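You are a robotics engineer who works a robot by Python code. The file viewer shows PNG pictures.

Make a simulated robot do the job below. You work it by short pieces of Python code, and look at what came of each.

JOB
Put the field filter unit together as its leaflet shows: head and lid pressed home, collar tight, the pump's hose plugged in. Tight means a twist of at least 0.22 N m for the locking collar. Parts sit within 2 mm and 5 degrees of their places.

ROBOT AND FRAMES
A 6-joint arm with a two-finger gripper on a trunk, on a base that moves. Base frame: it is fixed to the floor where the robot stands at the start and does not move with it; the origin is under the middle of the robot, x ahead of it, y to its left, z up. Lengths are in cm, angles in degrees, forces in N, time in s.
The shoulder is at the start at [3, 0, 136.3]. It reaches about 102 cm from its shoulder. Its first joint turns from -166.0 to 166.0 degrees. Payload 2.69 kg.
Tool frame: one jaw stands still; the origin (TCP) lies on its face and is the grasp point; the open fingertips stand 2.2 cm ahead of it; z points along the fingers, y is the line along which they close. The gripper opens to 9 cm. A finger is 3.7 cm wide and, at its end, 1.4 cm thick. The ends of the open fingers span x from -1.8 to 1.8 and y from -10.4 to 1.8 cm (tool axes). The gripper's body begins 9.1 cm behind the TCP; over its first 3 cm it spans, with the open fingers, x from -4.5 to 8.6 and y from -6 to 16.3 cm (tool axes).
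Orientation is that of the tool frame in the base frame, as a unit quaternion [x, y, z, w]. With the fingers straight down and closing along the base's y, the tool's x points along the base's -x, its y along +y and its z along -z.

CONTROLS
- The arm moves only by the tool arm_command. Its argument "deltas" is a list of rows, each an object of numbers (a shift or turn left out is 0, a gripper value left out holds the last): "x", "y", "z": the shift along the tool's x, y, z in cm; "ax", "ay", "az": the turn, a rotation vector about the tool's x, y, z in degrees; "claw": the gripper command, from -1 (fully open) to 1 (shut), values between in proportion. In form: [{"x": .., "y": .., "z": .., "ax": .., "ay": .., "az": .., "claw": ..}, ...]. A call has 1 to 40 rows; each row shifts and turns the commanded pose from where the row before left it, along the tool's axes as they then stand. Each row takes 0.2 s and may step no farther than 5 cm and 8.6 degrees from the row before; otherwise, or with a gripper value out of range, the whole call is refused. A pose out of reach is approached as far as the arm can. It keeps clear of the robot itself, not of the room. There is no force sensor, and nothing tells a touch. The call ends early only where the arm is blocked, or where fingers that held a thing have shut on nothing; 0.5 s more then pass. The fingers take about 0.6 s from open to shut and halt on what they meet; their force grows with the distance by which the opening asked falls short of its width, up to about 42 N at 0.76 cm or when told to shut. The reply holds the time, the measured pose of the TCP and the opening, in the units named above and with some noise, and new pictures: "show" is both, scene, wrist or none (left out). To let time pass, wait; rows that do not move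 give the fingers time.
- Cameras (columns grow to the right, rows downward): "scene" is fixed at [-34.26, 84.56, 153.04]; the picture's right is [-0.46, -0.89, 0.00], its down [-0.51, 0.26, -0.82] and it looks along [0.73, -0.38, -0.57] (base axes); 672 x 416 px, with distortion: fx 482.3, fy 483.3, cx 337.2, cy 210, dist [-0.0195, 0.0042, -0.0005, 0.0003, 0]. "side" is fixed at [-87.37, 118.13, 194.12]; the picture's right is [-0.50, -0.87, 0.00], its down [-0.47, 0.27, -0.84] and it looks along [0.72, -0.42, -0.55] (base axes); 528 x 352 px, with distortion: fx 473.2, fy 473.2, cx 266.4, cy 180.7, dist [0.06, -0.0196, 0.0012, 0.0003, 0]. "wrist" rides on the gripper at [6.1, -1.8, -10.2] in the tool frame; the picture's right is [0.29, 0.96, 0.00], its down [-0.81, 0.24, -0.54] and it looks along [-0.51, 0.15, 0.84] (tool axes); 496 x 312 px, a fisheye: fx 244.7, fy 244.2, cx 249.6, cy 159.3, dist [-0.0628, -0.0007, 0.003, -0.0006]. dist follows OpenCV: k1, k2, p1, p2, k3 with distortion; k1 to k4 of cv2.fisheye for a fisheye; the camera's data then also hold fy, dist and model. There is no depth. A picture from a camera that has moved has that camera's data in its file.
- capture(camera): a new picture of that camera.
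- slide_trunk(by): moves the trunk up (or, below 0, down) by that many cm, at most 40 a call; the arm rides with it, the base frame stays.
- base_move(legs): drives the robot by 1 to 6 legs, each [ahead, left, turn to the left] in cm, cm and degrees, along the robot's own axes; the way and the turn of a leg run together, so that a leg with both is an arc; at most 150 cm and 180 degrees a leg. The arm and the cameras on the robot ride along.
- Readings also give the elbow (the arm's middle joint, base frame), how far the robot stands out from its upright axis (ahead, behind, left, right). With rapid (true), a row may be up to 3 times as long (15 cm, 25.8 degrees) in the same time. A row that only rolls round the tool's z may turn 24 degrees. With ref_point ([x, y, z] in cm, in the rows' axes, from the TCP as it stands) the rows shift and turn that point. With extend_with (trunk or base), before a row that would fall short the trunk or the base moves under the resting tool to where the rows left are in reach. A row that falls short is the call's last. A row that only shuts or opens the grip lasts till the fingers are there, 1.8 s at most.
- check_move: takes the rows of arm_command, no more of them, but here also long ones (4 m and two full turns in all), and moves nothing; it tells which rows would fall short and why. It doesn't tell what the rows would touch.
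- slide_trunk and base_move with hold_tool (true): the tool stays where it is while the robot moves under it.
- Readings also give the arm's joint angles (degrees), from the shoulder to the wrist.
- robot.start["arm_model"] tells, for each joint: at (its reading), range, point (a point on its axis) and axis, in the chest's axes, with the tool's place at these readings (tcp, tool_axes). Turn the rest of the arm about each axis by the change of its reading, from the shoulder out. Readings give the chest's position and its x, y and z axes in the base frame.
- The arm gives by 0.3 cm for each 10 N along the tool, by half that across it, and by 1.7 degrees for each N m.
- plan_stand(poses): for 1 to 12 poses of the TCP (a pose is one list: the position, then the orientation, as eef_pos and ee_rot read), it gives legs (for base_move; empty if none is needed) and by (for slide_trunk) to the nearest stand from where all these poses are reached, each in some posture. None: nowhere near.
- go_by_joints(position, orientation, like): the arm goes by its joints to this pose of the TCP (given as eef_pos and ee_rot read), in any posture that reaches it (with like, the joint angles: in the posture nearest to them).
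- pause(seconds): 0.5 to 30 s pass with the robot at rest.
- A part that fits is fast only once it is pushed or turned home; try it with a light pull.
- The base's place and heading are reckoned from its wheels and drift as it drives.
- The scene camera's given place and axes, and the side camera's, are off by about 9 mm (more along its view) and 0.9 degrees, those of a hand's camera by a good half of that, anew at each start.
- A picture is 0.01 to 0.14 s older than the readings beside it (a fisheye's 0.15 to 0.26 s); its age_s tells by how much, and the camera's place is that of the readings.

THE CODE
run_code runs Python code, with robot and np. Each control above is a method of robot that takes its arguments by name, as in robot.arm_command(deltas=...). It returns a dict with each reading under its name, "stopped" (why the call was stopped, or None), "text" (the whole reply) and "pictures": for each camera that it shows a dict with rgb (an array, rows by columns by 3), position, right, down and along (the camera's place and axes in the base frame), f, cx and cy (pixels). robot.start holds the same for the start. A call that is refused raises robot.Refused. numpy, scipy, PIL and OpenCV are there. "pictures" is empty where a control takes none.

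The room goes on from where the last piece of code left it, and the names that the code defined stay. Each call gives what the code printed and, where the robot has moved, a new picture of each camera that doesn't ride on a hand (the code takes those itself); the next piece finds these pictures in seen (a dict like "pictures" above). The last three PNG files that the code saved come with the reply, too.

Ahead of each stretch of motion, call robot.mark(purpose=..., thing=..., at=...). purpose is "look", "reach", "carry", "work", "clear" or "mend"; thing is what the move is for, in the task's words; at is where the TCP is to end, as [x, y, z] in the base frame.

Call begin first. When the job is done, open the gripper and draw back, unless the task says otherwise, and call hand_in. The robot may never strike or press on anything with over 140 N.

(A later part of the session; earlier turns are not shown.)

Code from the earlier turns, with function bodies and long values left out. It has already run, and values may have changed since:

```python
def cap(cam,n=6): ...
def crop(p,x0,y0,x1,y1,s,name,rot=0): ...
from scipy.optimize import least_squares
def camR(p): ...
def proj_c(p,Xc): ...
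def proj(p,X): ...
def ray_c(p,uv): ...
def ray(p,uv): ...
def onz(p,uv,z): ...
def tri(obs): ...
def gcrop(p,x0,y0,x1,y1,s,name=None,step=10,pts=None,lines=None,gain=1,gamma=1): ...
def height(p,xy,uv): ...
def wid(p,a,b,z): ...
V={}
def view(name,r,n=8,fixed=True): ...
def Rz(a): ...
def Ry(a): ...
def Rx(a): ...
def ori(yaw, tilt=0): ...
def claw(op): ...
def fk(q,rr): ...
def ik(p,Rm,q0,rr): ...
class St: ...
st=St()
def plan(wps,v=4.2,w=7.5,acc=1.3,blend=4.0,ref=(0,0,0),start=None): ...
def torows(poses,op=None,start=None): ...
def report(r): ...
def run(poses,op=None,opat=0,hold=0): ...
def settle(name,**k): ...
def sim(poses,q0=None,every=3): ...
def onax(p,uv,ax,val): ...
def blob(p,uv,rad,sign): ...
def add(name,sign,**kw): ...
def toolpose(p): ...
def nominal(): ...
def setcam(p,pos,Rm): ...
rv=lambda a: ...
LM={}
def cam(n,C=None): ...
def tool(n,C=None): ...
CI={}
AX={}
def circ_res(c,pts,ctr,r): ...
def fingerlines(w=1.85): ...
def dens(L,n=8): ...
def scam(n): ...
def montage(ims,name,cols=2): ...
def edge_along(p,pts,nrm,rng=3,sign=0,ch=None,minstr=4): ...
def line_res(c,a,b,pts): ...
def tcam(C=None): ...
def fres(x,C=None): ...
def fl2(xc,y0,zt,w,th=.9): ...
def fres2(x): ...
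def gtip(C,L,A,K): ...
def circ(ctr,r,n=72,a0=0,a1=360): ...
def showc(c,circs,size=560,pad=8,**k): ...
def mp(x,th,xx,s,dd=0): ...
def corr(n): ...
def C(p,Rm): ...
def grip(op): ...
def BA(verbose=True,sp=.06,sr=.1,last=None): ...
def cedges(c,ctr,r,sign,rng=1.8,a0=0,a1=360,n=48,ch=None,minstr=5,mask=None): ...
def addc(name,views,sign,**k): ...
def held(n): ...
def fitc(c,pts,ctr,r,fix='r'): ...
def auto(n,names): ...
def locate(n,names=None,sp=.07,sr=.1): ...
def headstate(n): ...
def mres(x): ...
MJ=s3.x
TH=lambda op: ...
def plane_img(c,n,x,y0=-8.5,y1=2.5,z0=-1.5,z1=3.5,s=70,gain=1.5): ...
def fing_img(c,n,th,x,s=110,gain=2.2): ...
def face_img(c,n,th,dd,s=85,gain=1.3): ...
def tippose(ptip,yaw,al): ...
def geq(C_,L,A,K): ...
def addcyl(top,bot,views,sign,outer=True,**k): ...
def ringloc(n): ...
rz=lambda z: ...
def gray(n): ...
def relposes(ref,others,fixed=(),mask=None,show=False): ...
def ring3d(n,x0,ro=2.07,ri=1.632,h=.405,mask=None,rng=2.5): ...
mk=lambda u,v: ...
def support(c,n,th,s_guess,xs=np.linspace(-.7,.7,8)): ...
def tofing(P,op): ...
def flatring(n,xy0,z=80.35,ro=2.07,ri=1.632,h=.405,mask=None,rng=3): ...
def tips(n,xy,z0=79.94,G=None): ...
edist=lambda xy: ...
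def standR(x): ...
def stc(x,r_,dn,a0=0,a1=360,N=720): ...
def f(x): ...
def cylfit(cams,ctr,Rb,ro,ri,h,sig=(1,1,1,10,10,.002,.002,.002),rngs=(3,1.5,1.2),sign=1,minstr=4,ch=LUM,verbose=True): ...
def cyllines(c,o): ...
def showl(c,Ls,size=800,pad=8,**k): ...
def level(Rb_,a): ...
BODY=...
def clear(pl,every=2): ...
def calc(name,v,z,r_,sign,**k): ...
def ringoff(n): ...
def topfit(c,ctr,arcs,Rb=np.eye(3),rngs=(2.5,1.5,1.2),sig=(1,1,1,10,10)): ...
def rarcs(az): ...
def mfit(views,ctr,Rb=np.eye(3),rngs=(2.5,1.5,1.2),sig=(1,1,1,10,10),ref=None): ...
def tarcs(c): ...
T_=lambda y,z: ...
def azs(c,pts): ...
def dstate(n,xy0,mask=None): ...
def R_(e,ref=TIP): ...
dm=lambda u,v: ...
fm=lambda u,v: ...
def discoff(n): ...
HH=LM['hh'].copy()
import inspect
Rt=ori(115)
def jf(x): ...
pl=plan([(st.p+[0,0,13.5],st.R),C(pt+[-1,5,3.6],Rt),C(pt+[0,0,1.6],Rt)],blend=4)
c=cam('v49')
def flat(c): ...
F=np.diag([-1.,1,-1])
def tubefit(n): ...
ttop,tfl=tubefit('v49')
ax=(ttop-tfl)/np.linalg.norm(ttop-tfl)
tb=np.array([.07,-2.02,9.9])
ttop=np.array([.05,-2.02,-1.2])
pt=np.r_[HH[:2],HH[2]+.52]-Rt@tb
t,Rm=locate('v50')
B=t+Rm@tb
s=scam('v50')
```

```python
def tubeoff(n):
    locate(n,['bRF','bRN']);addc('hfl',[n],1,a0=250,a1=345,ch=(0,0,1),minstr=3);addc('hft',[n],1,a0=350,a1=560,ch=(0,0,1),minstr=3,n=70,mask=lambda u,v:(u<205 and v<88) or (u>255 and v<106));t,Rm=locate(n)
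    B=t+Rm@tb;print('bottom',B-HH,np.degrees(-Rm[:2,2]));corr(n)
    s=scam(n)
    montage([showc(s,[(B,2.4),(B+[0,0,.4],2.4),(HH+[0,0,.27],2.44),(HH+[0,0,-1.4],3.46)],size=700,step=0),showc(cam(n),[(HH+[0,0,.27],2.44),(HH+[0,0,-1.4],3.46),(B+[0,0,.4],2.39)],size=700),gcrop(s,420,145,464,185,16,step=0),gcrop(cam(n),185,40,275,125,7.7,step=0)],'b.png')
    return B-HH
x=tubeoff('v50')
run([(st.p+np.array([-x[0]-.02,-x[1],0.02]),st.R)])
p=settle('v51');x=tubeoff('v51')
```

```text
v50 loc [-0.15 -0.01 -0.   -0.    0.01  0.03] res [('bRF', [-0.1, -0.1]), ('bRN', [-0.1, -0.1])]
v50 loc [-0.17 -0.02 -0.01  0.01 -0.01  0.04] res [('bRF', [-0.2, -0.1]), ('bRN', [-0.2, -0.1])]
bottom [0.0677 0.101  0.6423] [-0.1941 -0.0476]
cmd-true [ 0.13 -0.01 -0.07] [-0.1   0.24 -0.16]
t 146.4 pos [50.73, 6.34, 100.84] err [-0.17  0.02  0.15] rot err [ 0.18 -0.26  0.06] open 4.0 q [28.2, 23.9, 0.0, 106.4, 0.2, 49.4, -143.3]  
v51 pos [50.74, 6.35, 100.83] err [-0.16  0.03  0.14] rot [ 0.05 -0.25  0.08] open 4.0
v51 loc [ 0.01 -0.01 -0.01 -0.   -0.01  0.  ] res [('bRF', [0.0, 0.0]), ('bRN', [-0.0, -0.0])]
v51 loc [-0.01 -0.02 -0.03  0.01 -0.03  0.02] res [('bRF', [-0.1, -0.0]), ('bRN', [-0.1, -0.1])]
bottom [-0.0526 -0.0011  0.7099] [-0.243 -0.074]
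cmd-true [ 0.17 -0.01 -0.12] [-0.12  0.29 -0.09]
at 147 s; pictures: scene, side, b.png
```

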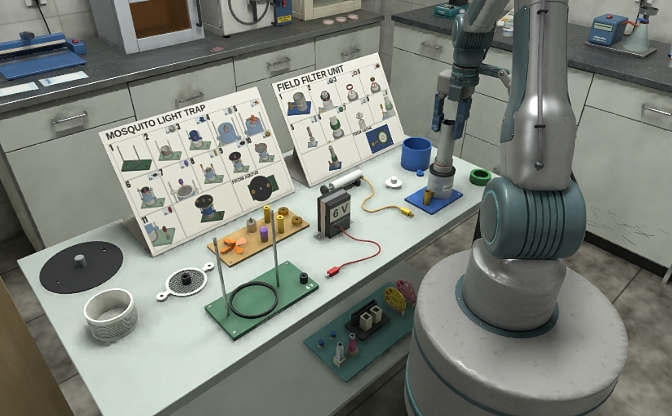

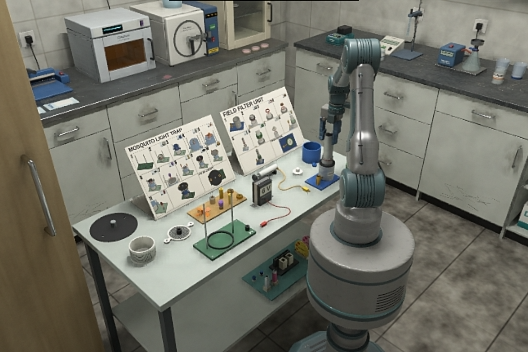

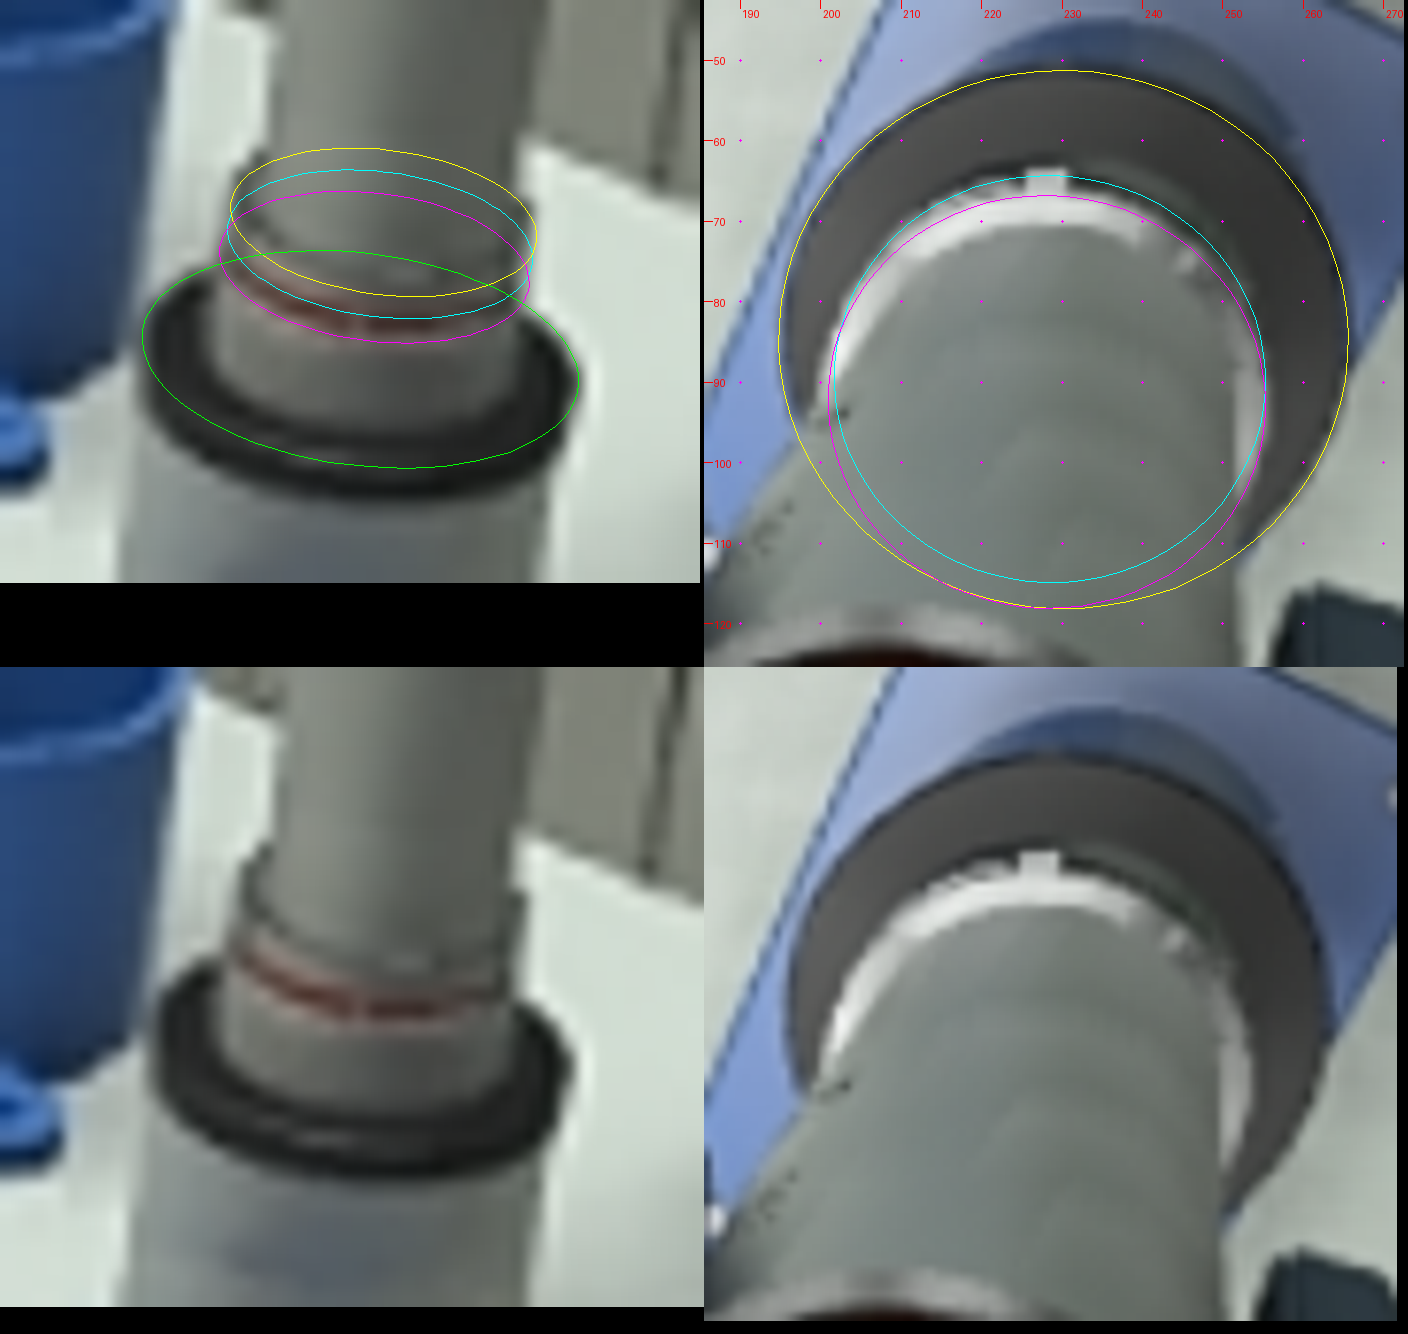

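```python
run([(st.p+np.array([0,0,-.15]),st.R),(st.p+np.array([0,0,-.3]),st.R)])
p=settle('v52');x=tubeoff('v52')
```

```text
t 147.4 pos [50.73, 6.34, 100.59] err [-0.17  0.02  0.2 ] rot err [ 0.28 -0.32  0.16] open 4.0 q [28.3, 24.2, 0.0, 106.3, 0.5, 49.3, -143.6]  
v52 pos [50.75, 6.3, 100.53] err [-0.15 -0.02  0.14] rot [-0.03 -0.2   0.17] open 4.0
v52 loc [-0.01  0.   -0.03  0.    0.01 -0.01] res [('bRF', [0.2, 0.0]), ('bRN', [-0.2, -0.0])]
v52 loc [-0.02 -0.01 -0.03  0.02  0.   -0.  ] res [('bRF', [0.1, 0.0]), ('bRN', [-0.3, 0.0])]
bottom [-0.0428 -0.0758  0.3631] [-0.1862 -0.047 ]
cmd-true [ 0.15  0.06 -0.07] [-0.1   0.23 -0.16]
at 148 s; pictures: scene, side, b.png
```

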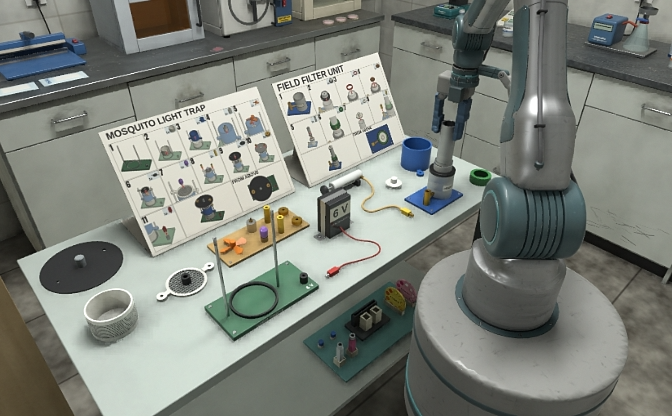

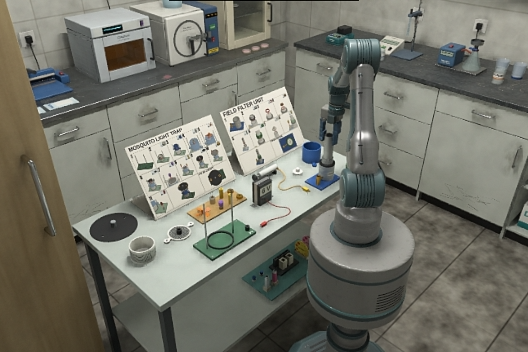

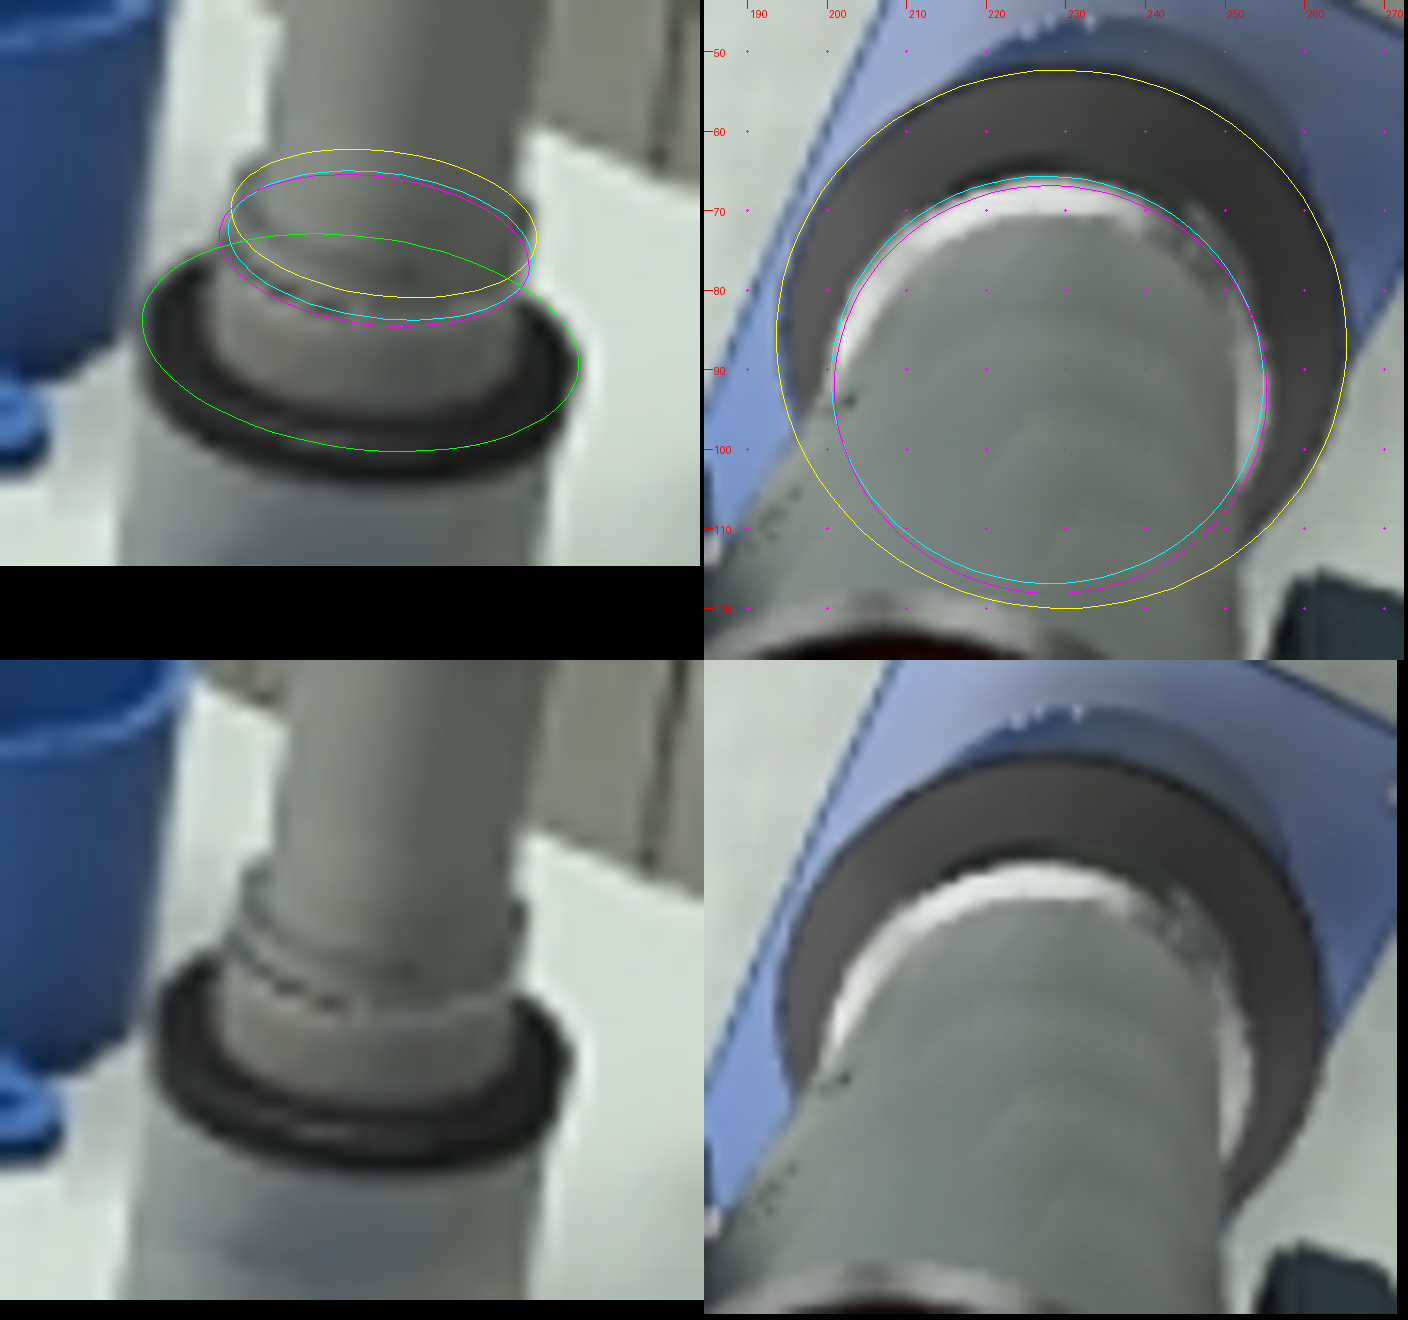

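```python
run([(st.p+np.array([0.02,0.03,-.25]),st.R)])
p=settle('v53');x=tubeoff('v53')
```

```text
t 148.5 pos [50.73, 6.34, 100.51] err [-0.19 -0.01  0.37] rot err [ 0.02 -0.3   0.16] open 4.0 q [28.2, 24.2, 0.0, 106.6, 0.0, 48.9, -143.2]  
v53 pos [50.75, 6.34, 100.51] err [-0.17 -0.01  0.37] rot [-0.02 -0.29  0.18] open 4.0
v53 loc [-0.01 -0.07 -0.03 -0.05  0.01 -0.01] res [('bRF', [0.2, 0.0]), ('bRN', [-0.1, -0.1])]
v53 loc [-0.03 -0.09 -0.05 -0.02 -0.01  0.01] res [('bRF', [0.0, -0.0]), ('bRN', [-0.2, -0.1])]
bottom [-0.0345 -0.0704  0.3639] [-0.2605  0.0691]
cmd-true [ 0.17  0.07 -0.32] [ 0.02  0.3  -0.18]
at 149 s; pictures: scene, side, b.png
```

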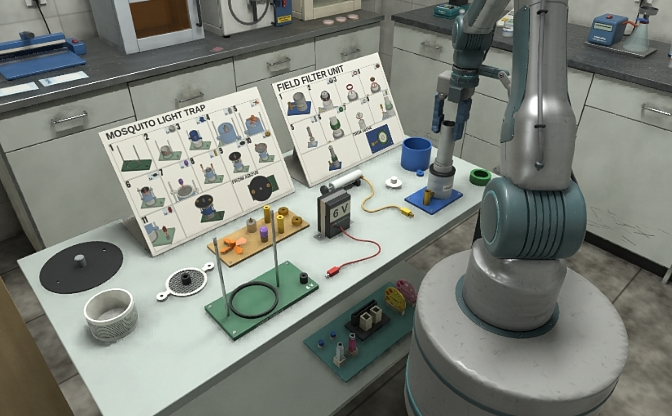

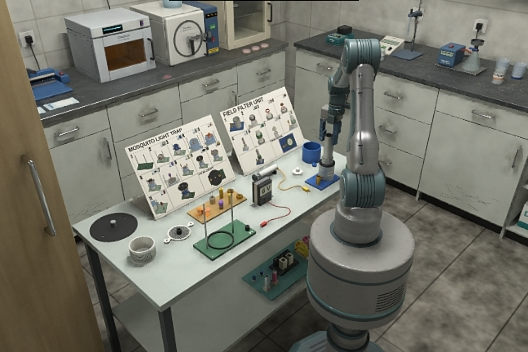

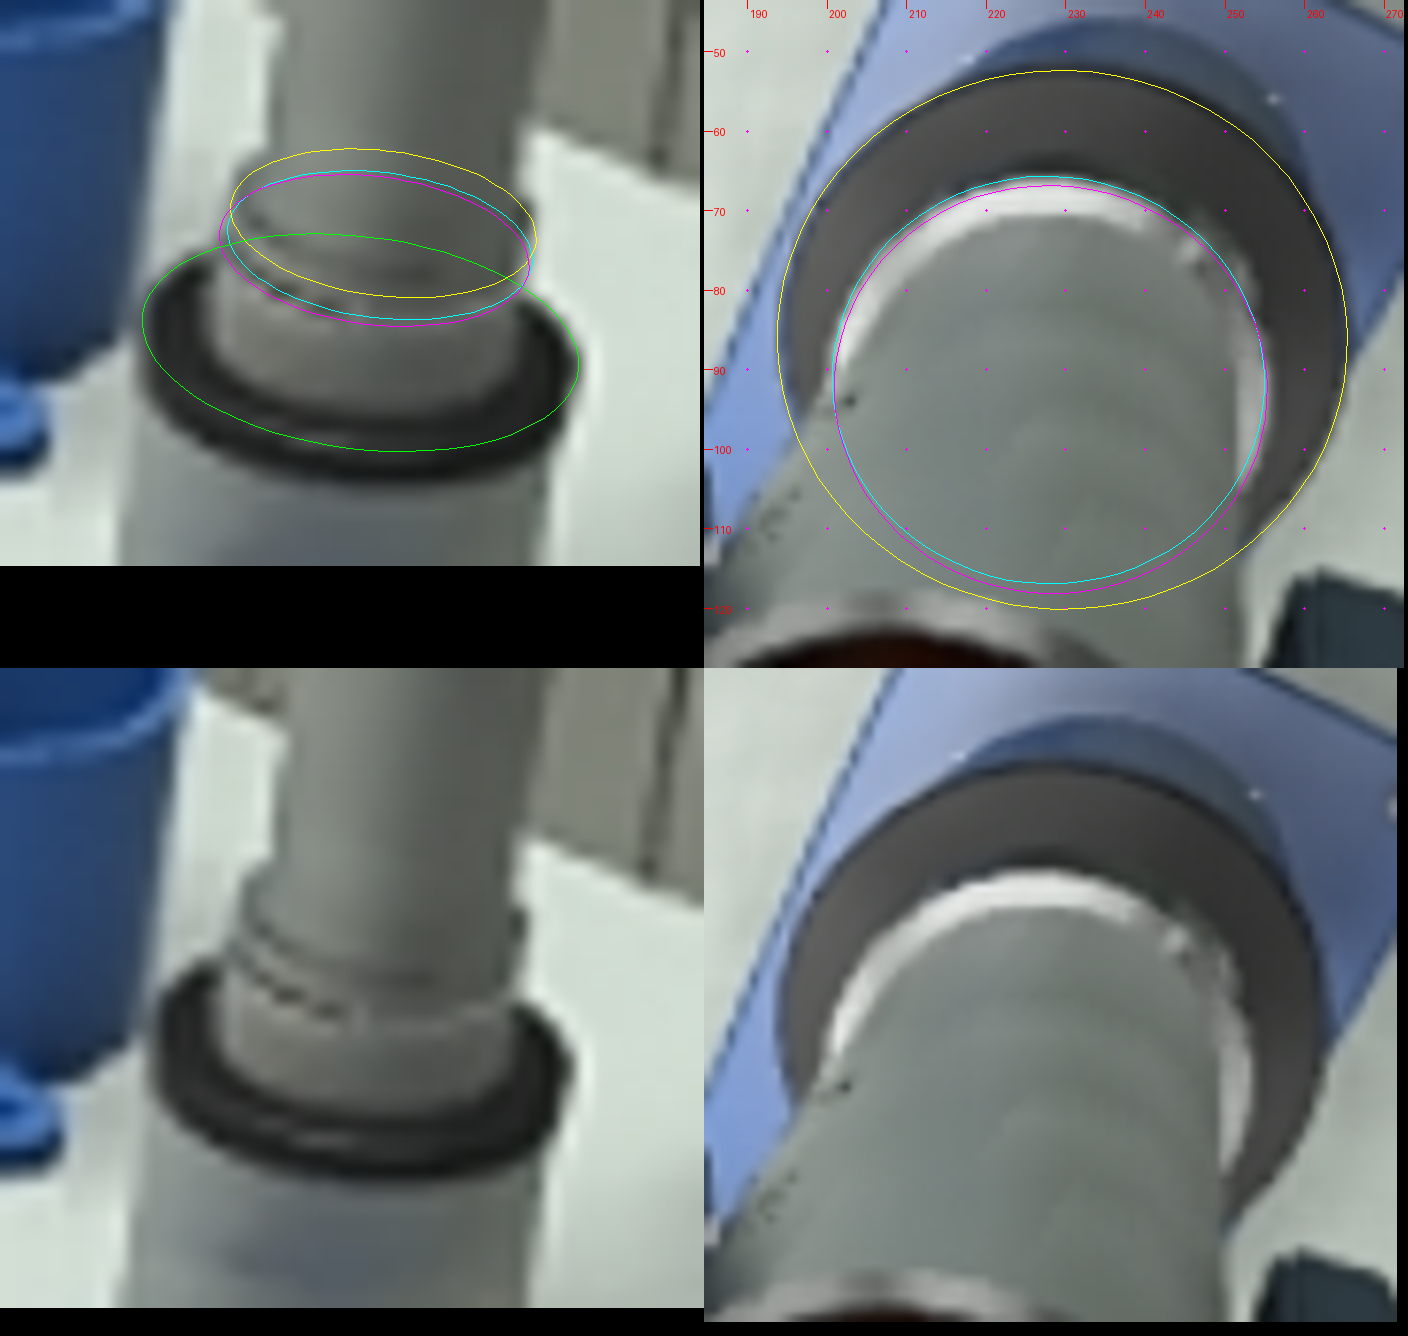

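```python
robot.mark(purpose='clear',thing='steel tube',at=[50.2,6.1,105.0])
grip(5.4)
p=settle('v54');x=tubeoff('v54')
CO=np.array([53.7,-8.6,80.03])
nm=[];ims=[]
for n in V:
    if n=='S' or n[0]=='w':continue
    c=cam(n);
    P=circ(CO+[0,0,1.3],3.1,12);d=(P-c['position'])@c['along']
    if d.min()<3:continue
    q=proj(c,P)
    if (np.hypot(q[:,0]-249,q[:,1]-159)<245).all() and (q[:,1]>1).all() and (q[:,1]<310).all():
        nm.append((n,round(float(np.linalg.norm(P.mean(0)-c['position'])),1),np.round(c['position']).tolist()))
print(nm)
```

```text
t 149.9 pos [50.75, 6.35, 100.23] err [-0.17  0.    0.09] rot err [ 0.08 -0.2   0.16] open 5.41 q [28.2, 24.4, 0.0, 106.6, 0.1, 48.7, -143.2]  
v54 pos [50.75, 6.35, 100.24] err [-0.17  0.    0.1 ] rot [-0.   -0.21  0.23] open 5.41
v54 loc [ 0.02 -0.03 -0.01 -0.02 -0.01  0.  ] res [('bRF', [0.1, 0.0]), ('bRN', [-0.0, -0.1])]
v54 loc [ 0.01 -0.04 -0.02 -0.01 -0.02  0.01] res [('bRF', [0.0, 0.0]), ('bRN', [-0.1, -0.1])]
bottom [-0.0297 -0.0361  0.09  ] [-0.1809  0.0202]
cmd-true [ 0.15  0.04 -0.05] [-0.03  0.22 -0.2 ]
[('v9', 47.2, [43.0, 22.0, 116.0]), ('v10', 31.0, [48.0, 11.0, 105.0]), ('v11', 29.0, [48.0, 11.0, 102.0]), ('v12', 29.0, [48.0, 11.0, 102.0]), ('v13', 29.0, [48.0, 11.0, 102.0]), ('v14', 29.0, [48.0, 11.0, 102.0]), ('v15', 36.5, [47.0, 14.0, 109.0]), ('v25', 44.9, [48.0, 32.0, 99.0]), ('v26', 43.2, [48.0, 32.0, 94.0]), ('v27', 44.3, [48.0, 32.0, 97.0]), ('v33', 31.4, [47.0, 10.0, 106.0]), ('v34', 29.8, [47.0, 10.0, 104.0]), ('v41', 115.1, [36.0, 105.0, 92.0]), ('v42', 115.1, [36.0, 104.0, 92.0]), ('v43', 113.5, [36.0, 103.0, 93.0])]
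at 150 s; pictures: scene, side, b.png
```

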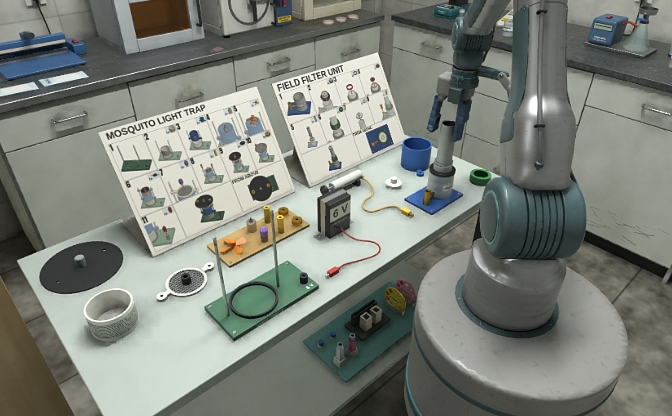

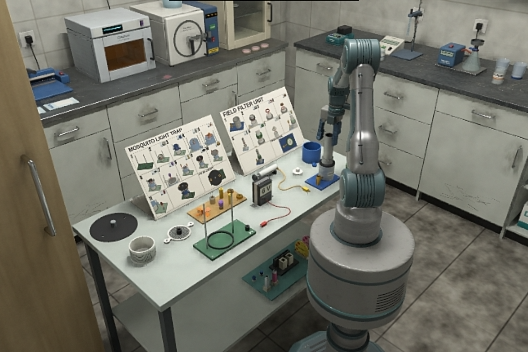

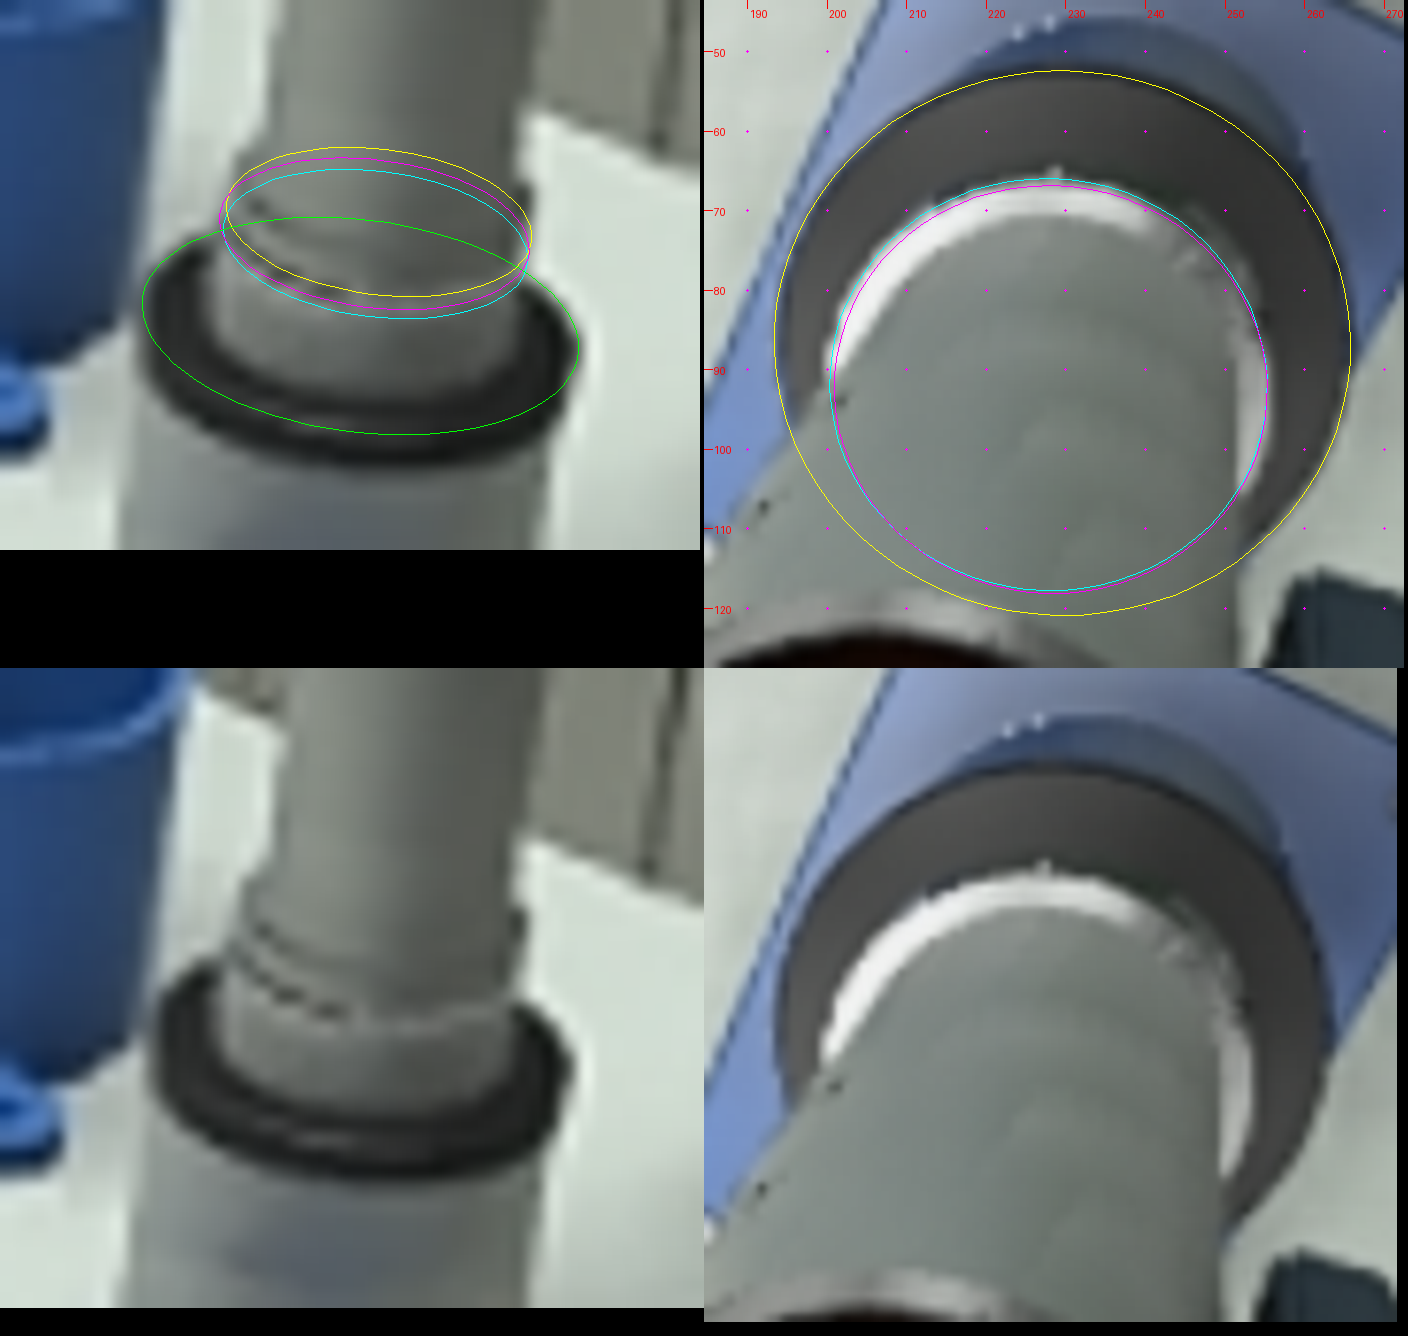

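```python
ims=[]
for c in [cam('v10'),cam('v12'),cam('v15'),cam('v34'),cam('v26'),scam('v47')]:
    ims.append(showc(c,[(CO,3.1),(CO+[0,0,2.55],3.1),(CO+[0,0,2.55],2.15)],size=480,pad=5,step=0))
montage(ims,'a.png',3)
print([ (n,np.round(cam(n)['position']).tolist()) for n in ['v2','v3','v4','v5','v9']])
print(BODY.shape,np.round(BODY,1).tolist())
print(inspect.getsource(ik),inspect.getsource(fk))
print(robot.start['arm_model'])
```

```text
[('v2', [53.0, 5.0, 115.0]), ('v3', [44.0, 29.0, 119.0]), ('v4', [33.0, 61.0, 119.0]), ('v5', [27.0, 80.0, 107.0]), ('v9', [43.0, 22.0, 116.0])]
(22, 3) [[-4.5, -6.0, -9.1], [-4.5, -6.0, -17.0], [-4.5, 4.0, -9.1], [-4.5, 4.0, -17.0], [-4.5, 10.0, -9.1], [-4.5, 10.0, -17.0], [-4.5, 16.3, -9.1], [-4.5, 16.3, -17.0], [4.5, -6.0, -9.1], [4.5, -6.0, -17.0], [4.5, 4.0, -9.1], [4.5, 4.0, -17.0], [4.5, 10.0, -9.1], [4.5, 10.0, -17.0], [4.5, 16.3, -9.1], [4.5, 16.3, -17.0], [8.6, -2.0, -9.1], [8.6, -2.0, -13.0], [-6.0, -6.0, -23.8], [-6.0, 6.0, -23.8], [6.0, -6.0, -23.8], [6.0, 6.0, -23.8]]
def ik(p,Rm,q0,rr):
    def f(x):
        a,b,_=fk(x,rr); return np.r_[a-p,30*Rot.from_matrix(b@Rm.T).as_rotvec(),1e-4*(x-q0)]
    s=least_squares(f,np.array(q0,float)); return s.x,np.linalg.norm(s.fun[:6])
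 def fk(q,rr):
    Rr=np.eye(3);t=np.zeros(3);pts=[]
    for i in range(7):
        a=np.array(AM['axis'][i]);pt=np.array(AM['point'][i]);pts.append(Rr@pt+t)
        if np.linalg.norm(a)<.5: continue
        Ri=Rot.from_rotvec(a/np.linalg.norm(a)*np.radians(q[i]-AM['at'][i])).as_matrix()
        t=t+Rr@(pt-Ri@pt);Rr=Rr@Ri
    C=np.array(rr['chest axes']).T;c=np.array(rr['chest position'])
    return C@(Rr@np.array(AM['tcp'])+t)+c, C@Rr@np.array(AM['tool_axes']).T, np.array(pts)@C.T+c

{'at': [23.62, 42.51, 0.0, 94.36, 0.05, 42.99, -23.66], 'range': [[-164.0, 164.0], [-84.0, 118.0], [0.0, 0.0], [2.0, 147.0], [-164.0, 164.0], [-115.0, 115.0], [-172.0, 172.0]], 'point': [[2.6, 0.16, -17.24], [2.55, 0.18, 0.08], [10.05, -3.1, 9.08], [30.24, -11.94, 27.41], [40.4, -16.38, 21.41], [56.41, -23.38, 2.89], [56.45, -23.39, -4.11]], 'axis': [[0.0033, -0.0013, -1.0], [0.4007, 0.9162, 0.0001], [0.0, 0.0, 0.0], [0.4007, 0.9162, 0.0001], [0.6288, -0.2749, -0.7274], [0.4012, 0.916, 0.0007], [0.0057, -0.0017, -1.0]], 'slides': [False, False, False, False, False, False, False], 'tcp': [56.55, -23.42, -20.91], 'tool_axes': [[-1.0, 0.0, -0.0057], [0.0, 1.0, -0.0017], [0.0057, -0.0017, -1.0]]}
at 150 s; pictures: a.png
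```

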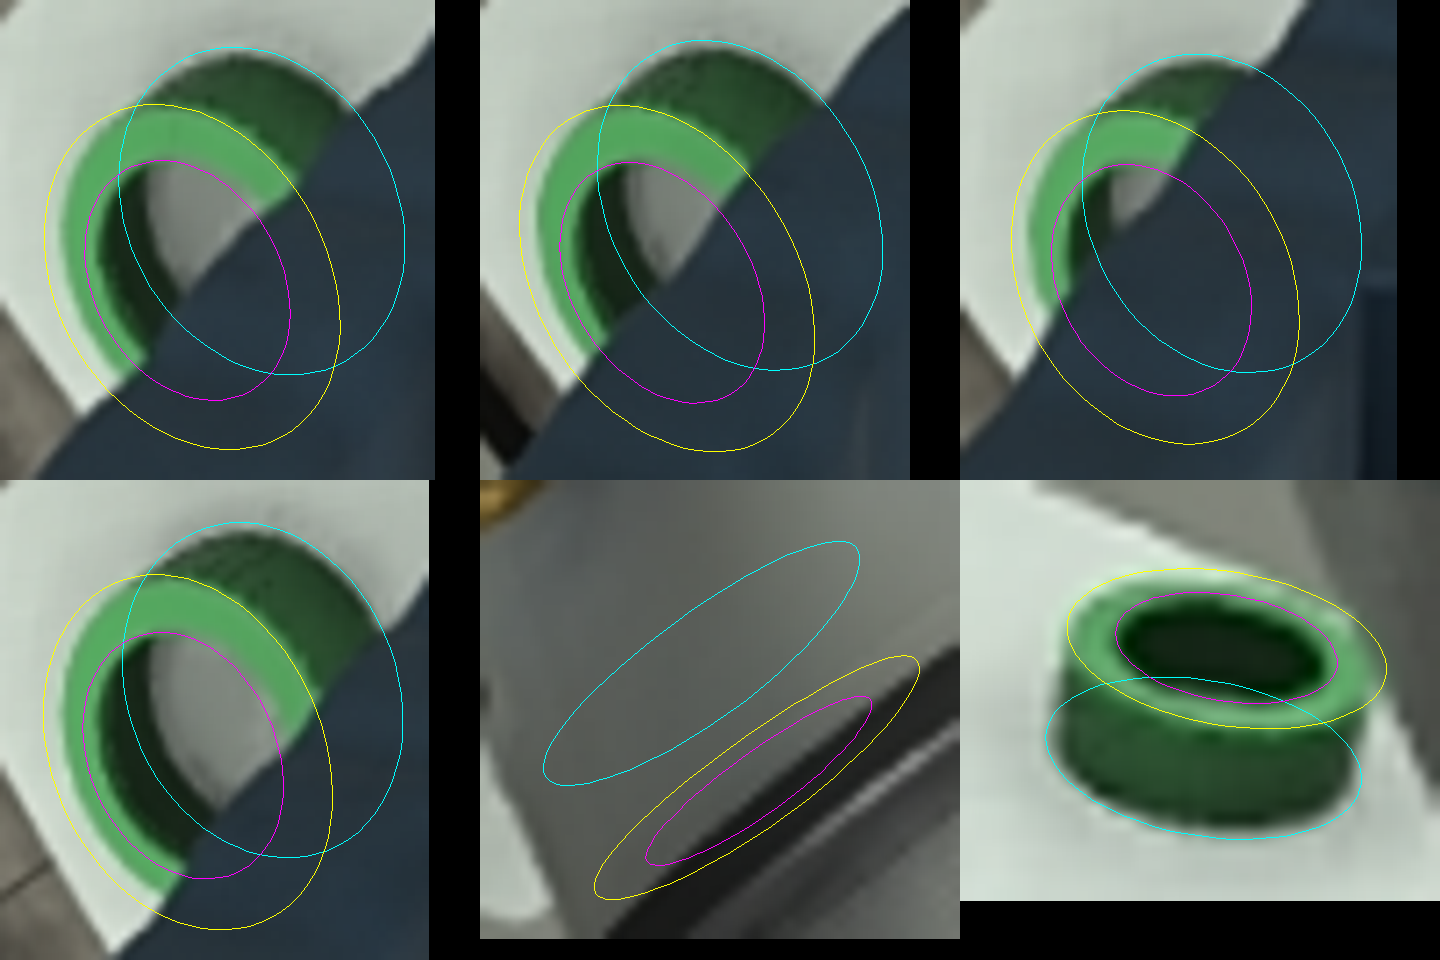

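```python
s=scam('v54')
BLc=onz(s,(309.3,187),80.05);Bm=onz(s,(400.5,143),80.05);u=(Bm-BLc)/np.linalg.norm(Bm-BLc);print(BLc,Bm,u)
v=ray(s,(271.6,83))[0];TL=s['position']+v*((BLc-s['position'])@u)/(v@u);print(TL)
TR=onz(s,(377.5,52),TL[2]);print(TR,(TR-TL)/np.linalg.norm(TR-TL));BR=BLc+(TR-TL)
LEAF=np.array([BLc,TL,TR,BR]);nL=np.cross(u,[0,0,1]);nL*=np.sign(nL[0])
print('dist from tower: bottom',(BLc-HH)@nL,'top',(TL-HH)@nL,'along',(BLc-HH)@u,(BR-HH)@u)
def poly(P,n=20): 
    P=np.array(P);return np.concatenate([np.linspace(P[i],P[(i+1)%len(P)],n) for i in range(len(P))])
ims=[gcrop(cam(n),0,0,496,312,1.4,step=0,lines=[proj(cam(n),poly(LEAF))]) for n in ['v2','v3','v15','v49']]
montage(ims,'a.png')
ims=[]
for n in ['v47','v48']:
    t,Rm=tool(n);s=scam(n)
    ims.append(gcrop(s,280,70,410,240,5,step=0,pts=proj(s,t+BODY@Rm.T)))
montage(ims,'b.png')
```

```text
[72.3291 37.4278 80.05  ] [83.7195 -0.8896 80.05  ] [ 0.2849 -0.9585  0.    ]
[ 86.3827  41.6054 106.4353]
[ 97.6639   1.3976 106.4353] [ 0.2701 -0.9628  0.    ]
dist from tower: bottom 27.45957526139149 top 42.1209497656329 along -23.433523130156164 18.321970423847084
at 150 s; pictures: a.png, b.png
```

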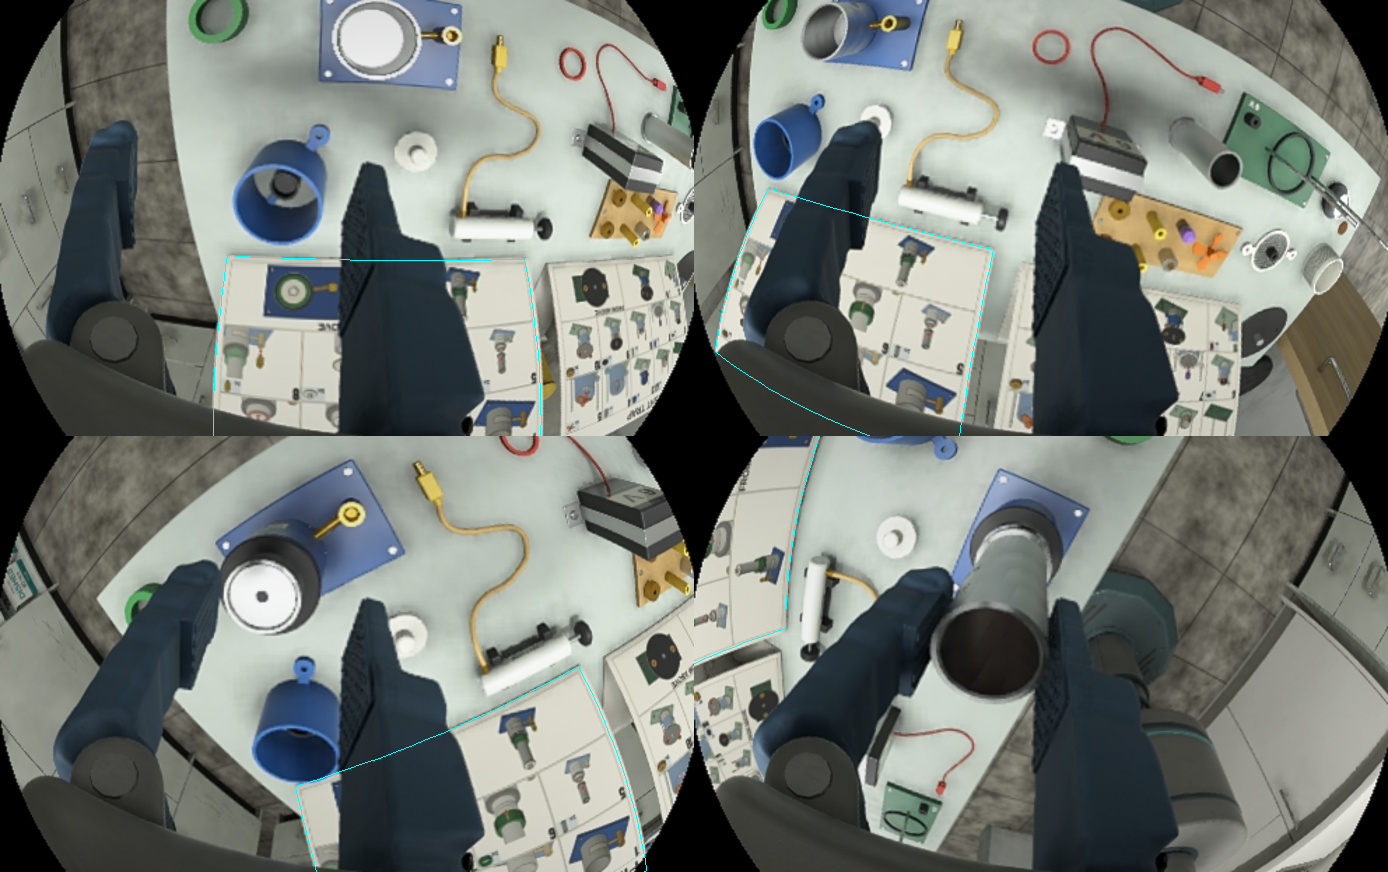

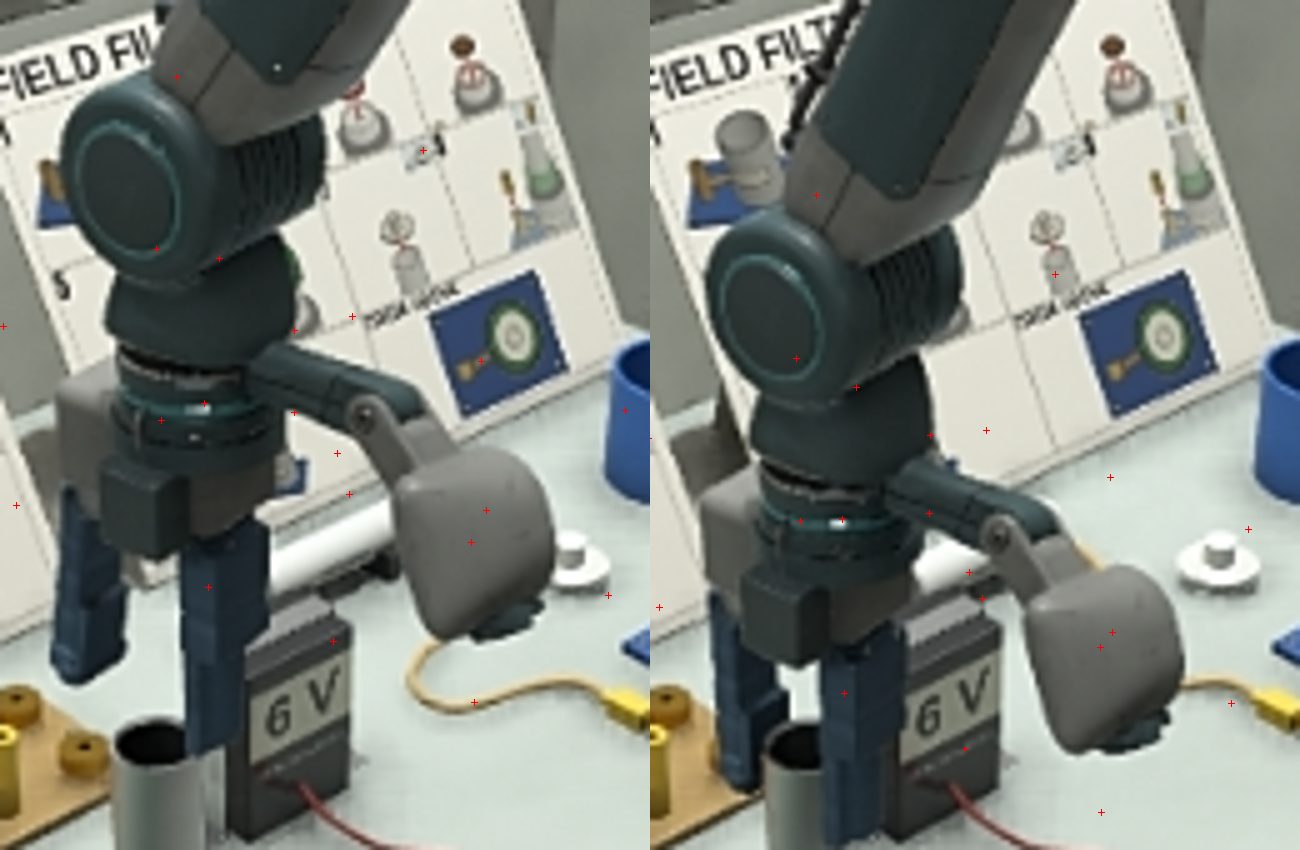

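```python
AX['co']=np.array([53.55,-8.4]);CI['cot']=('co',82.35,2.95);CI['cob']=('co',80.03,2.95);CI['coi']=('co',82.35,2.1)
GR=(-.5,1,-.5)
def colfit(cams,x0,it=(2.5,1.5,1.2),sig=(1,1,.5,.3,.3,.03)):
    x=np.array(x0,float)
    for rng in it:
        E=[]
        for c,mask in cams:
            d=c['position'][:2]-x[:2];az=np.degrees(np.arctan2(d[1],d[0]));hw=np.degrees(np.arccos(min(1,x[3]/np.linalg.norm(d))))
            T=np.r_[x[:3]];B=np.r_[x[:2],x[5]]
            E.append((c,cedges(c,T,x[3],1,rng,az+hw+4,az+356-hw,40,(1,0,0),5,mask),2,3))
            if hw>20:
                E.append((c,cedges(c,T,x[3],-1,rng,az-hw+15,az+hw-15,30,(0,1,0),5,mask),2,3))
                E.append((c,cedges(c,B,x[3],1,rng,az-hw+4,az+hw-4,30,(1,0,0),5,mask),5,3))
            E.append((c,cedges(c,T,x[4],1,rng,az+100,az+260,30,(0,1,0),5,mask),2,4))
            E.append((c,cedges(c,T,x[4],1,rng,az-80,az+80,30,(0,1,0),4,mask),2,4))
        E=[e for e in E if len(e[1])]
        s=least_squares(lambda y:np.concatenate([circ_res(c,e,np.r_[y[:2],y[iz]],y[ir])/.4 for c,e,iz,ir in E]+[(y-x0)/np.array(sig)]),x,loss='soft_l1');x=s.x
    print('x y ztop ro ri zbot',np.round(x,2),'rms %.2f'%(np.std(s.fun)*.4),np.round(np.sqrt(np.diag(np.linalg.inv(s.jac.T@s.jac))),3));return x
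def notblue(c):
    return lambda u,v:all((lambda q:q[2]<q[1]+3)(c['rgb'][int(np.clip(v+dv,0,311)),int(np.clip(u+du,0,495))].astype(int)) for du in(-2,0,2) for dv in(-2,0,2)) and v>2
cs=[cam('v2'),cam('v34'),cam('v10')]
xc_=colfit([(c,notblue(c)) for c in cs]+[(scam('v47'),None)],[53.55,-8.4,82.35,2.95,2.1,80.03])
montage([showc(c,[(np.r_[xc_[:2],xc_[5]],xc_[3]),(xc_[:3],xc_[3]),(xc_[:3],xc_[4])],size=480,pad=5,step=0) for c in cs+[scam('v47')]],'a.png')
lip=mp(MJ,TH(5.75),0,9.15,-.63);print(lip,TH(5.75))
AL=50;Q=np.array([-.8,-2.92,lip[2]])
def cpose(xy,zq,psi,al=None,q=None):
    Rm=ori(psi,-(al or AL));return np.r_[xy[:2],zq]-Rm@(Q if q is None else q),Rm
q=np.array([25,20,0,120,-150,35,0.])
for sg in (-1,1):
    q[4]=150*sg;print(np.round(ik(*cpose(xc_,81.88,125),q,st.r)[0]))
sim([cpose(HH,91.0,ps) for ps in range(140,-200,-10)],q0=[25,20,0,120,-150,35,0.],every=2)
c=held('v47');gcrop(c,225,100,310,200,9,name='b.png',lines=[proj(c,poly([(1.48,0,2.2),(-1.48,0,2.2),(-1.48,0,-2),(1.48,0,-2)])),proj(c,poly([(1.48,0,2.2),(1.48,1.,2.2),(1.48,1.,-2),(1.48,0,-2)]))])
```

```text
x y ztop ro ri zbot [53.71 -8.38 82.46  2.94  2.07 80.13] rms 0.27 [0.007 0.012 0.015 0.006 0.006 0.023]
[ 0.     -6.5437  0.5855] 10.393731044717677
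[  36.   49.   -0.  120. -156.   40.   -6.]
[ 36.  49.  -0. 120. 204.  40.  -6.]
0 [50.9  4.9 92. ] [  24.   31.  139. -160.   40.   -5.] 0.0
2 [50.2  5.6 92. ] [  14.   32.  135. -124.   42.  -14.] 0.0
4 [49.8  6.6 92. ] [  8.  35. 127. -91.  47. -25.] 0.0
6 [49.8  7.6 92. ] [  6.  39. 116. -67.  56. -31.] 0.0
8 [50.1  8.5 92. ] [  7.  44. 103. -49.  68. -32.] 0.0
10 [50.8  9.3 92. ] [  9.  50.  91. -36.  80. -29.] 0.0
12 [51.6  9.9 92. ] [ 13.  55.  79. -24.  91. -23.] 0.0
14 [52.6 10.1 92. ] [ 17.  60.  68. -13. 100. -14.] 0.0
16 [53.6  9.9 92. ] [ 22.  63.  62.  -2. 105.  -2.] 0.0
18 [54.5  9.4 92. ] [ 28.  64.  60.  10. 105.  11.] 0.0
20 [55.2  8.7 92. ] [ 33.  62.  64.  21. 100.  22.] 0.0
22 [55.5  7.7 92. ] [37. 58. 73. 31. 90. 31.] 0.0
24 [55.6  6.7 92. ] [42. 53. 84. 42. 78. 37.] 0.0
26 [55.2  5.7 92. ] [45. 47. 97. 54. 66. 39.] 0.0
28 [54.6  4.9 92. ] [ 47.  42. 109.  71.  54.  37.] 0.0
30 [53.7  4.4 92. ] [ 46.  37. 121.  95.  44.  29.] 0.0
32 [52.8  4.2 92. ] [ 42.  33. 131. 127.  39.  16.] 0.0
33 [52.2  4.3 92. ] [ 38.  32. 135. 145.  39.  10.] 0.0
at 150 s; pictures: a.png, b.png
```

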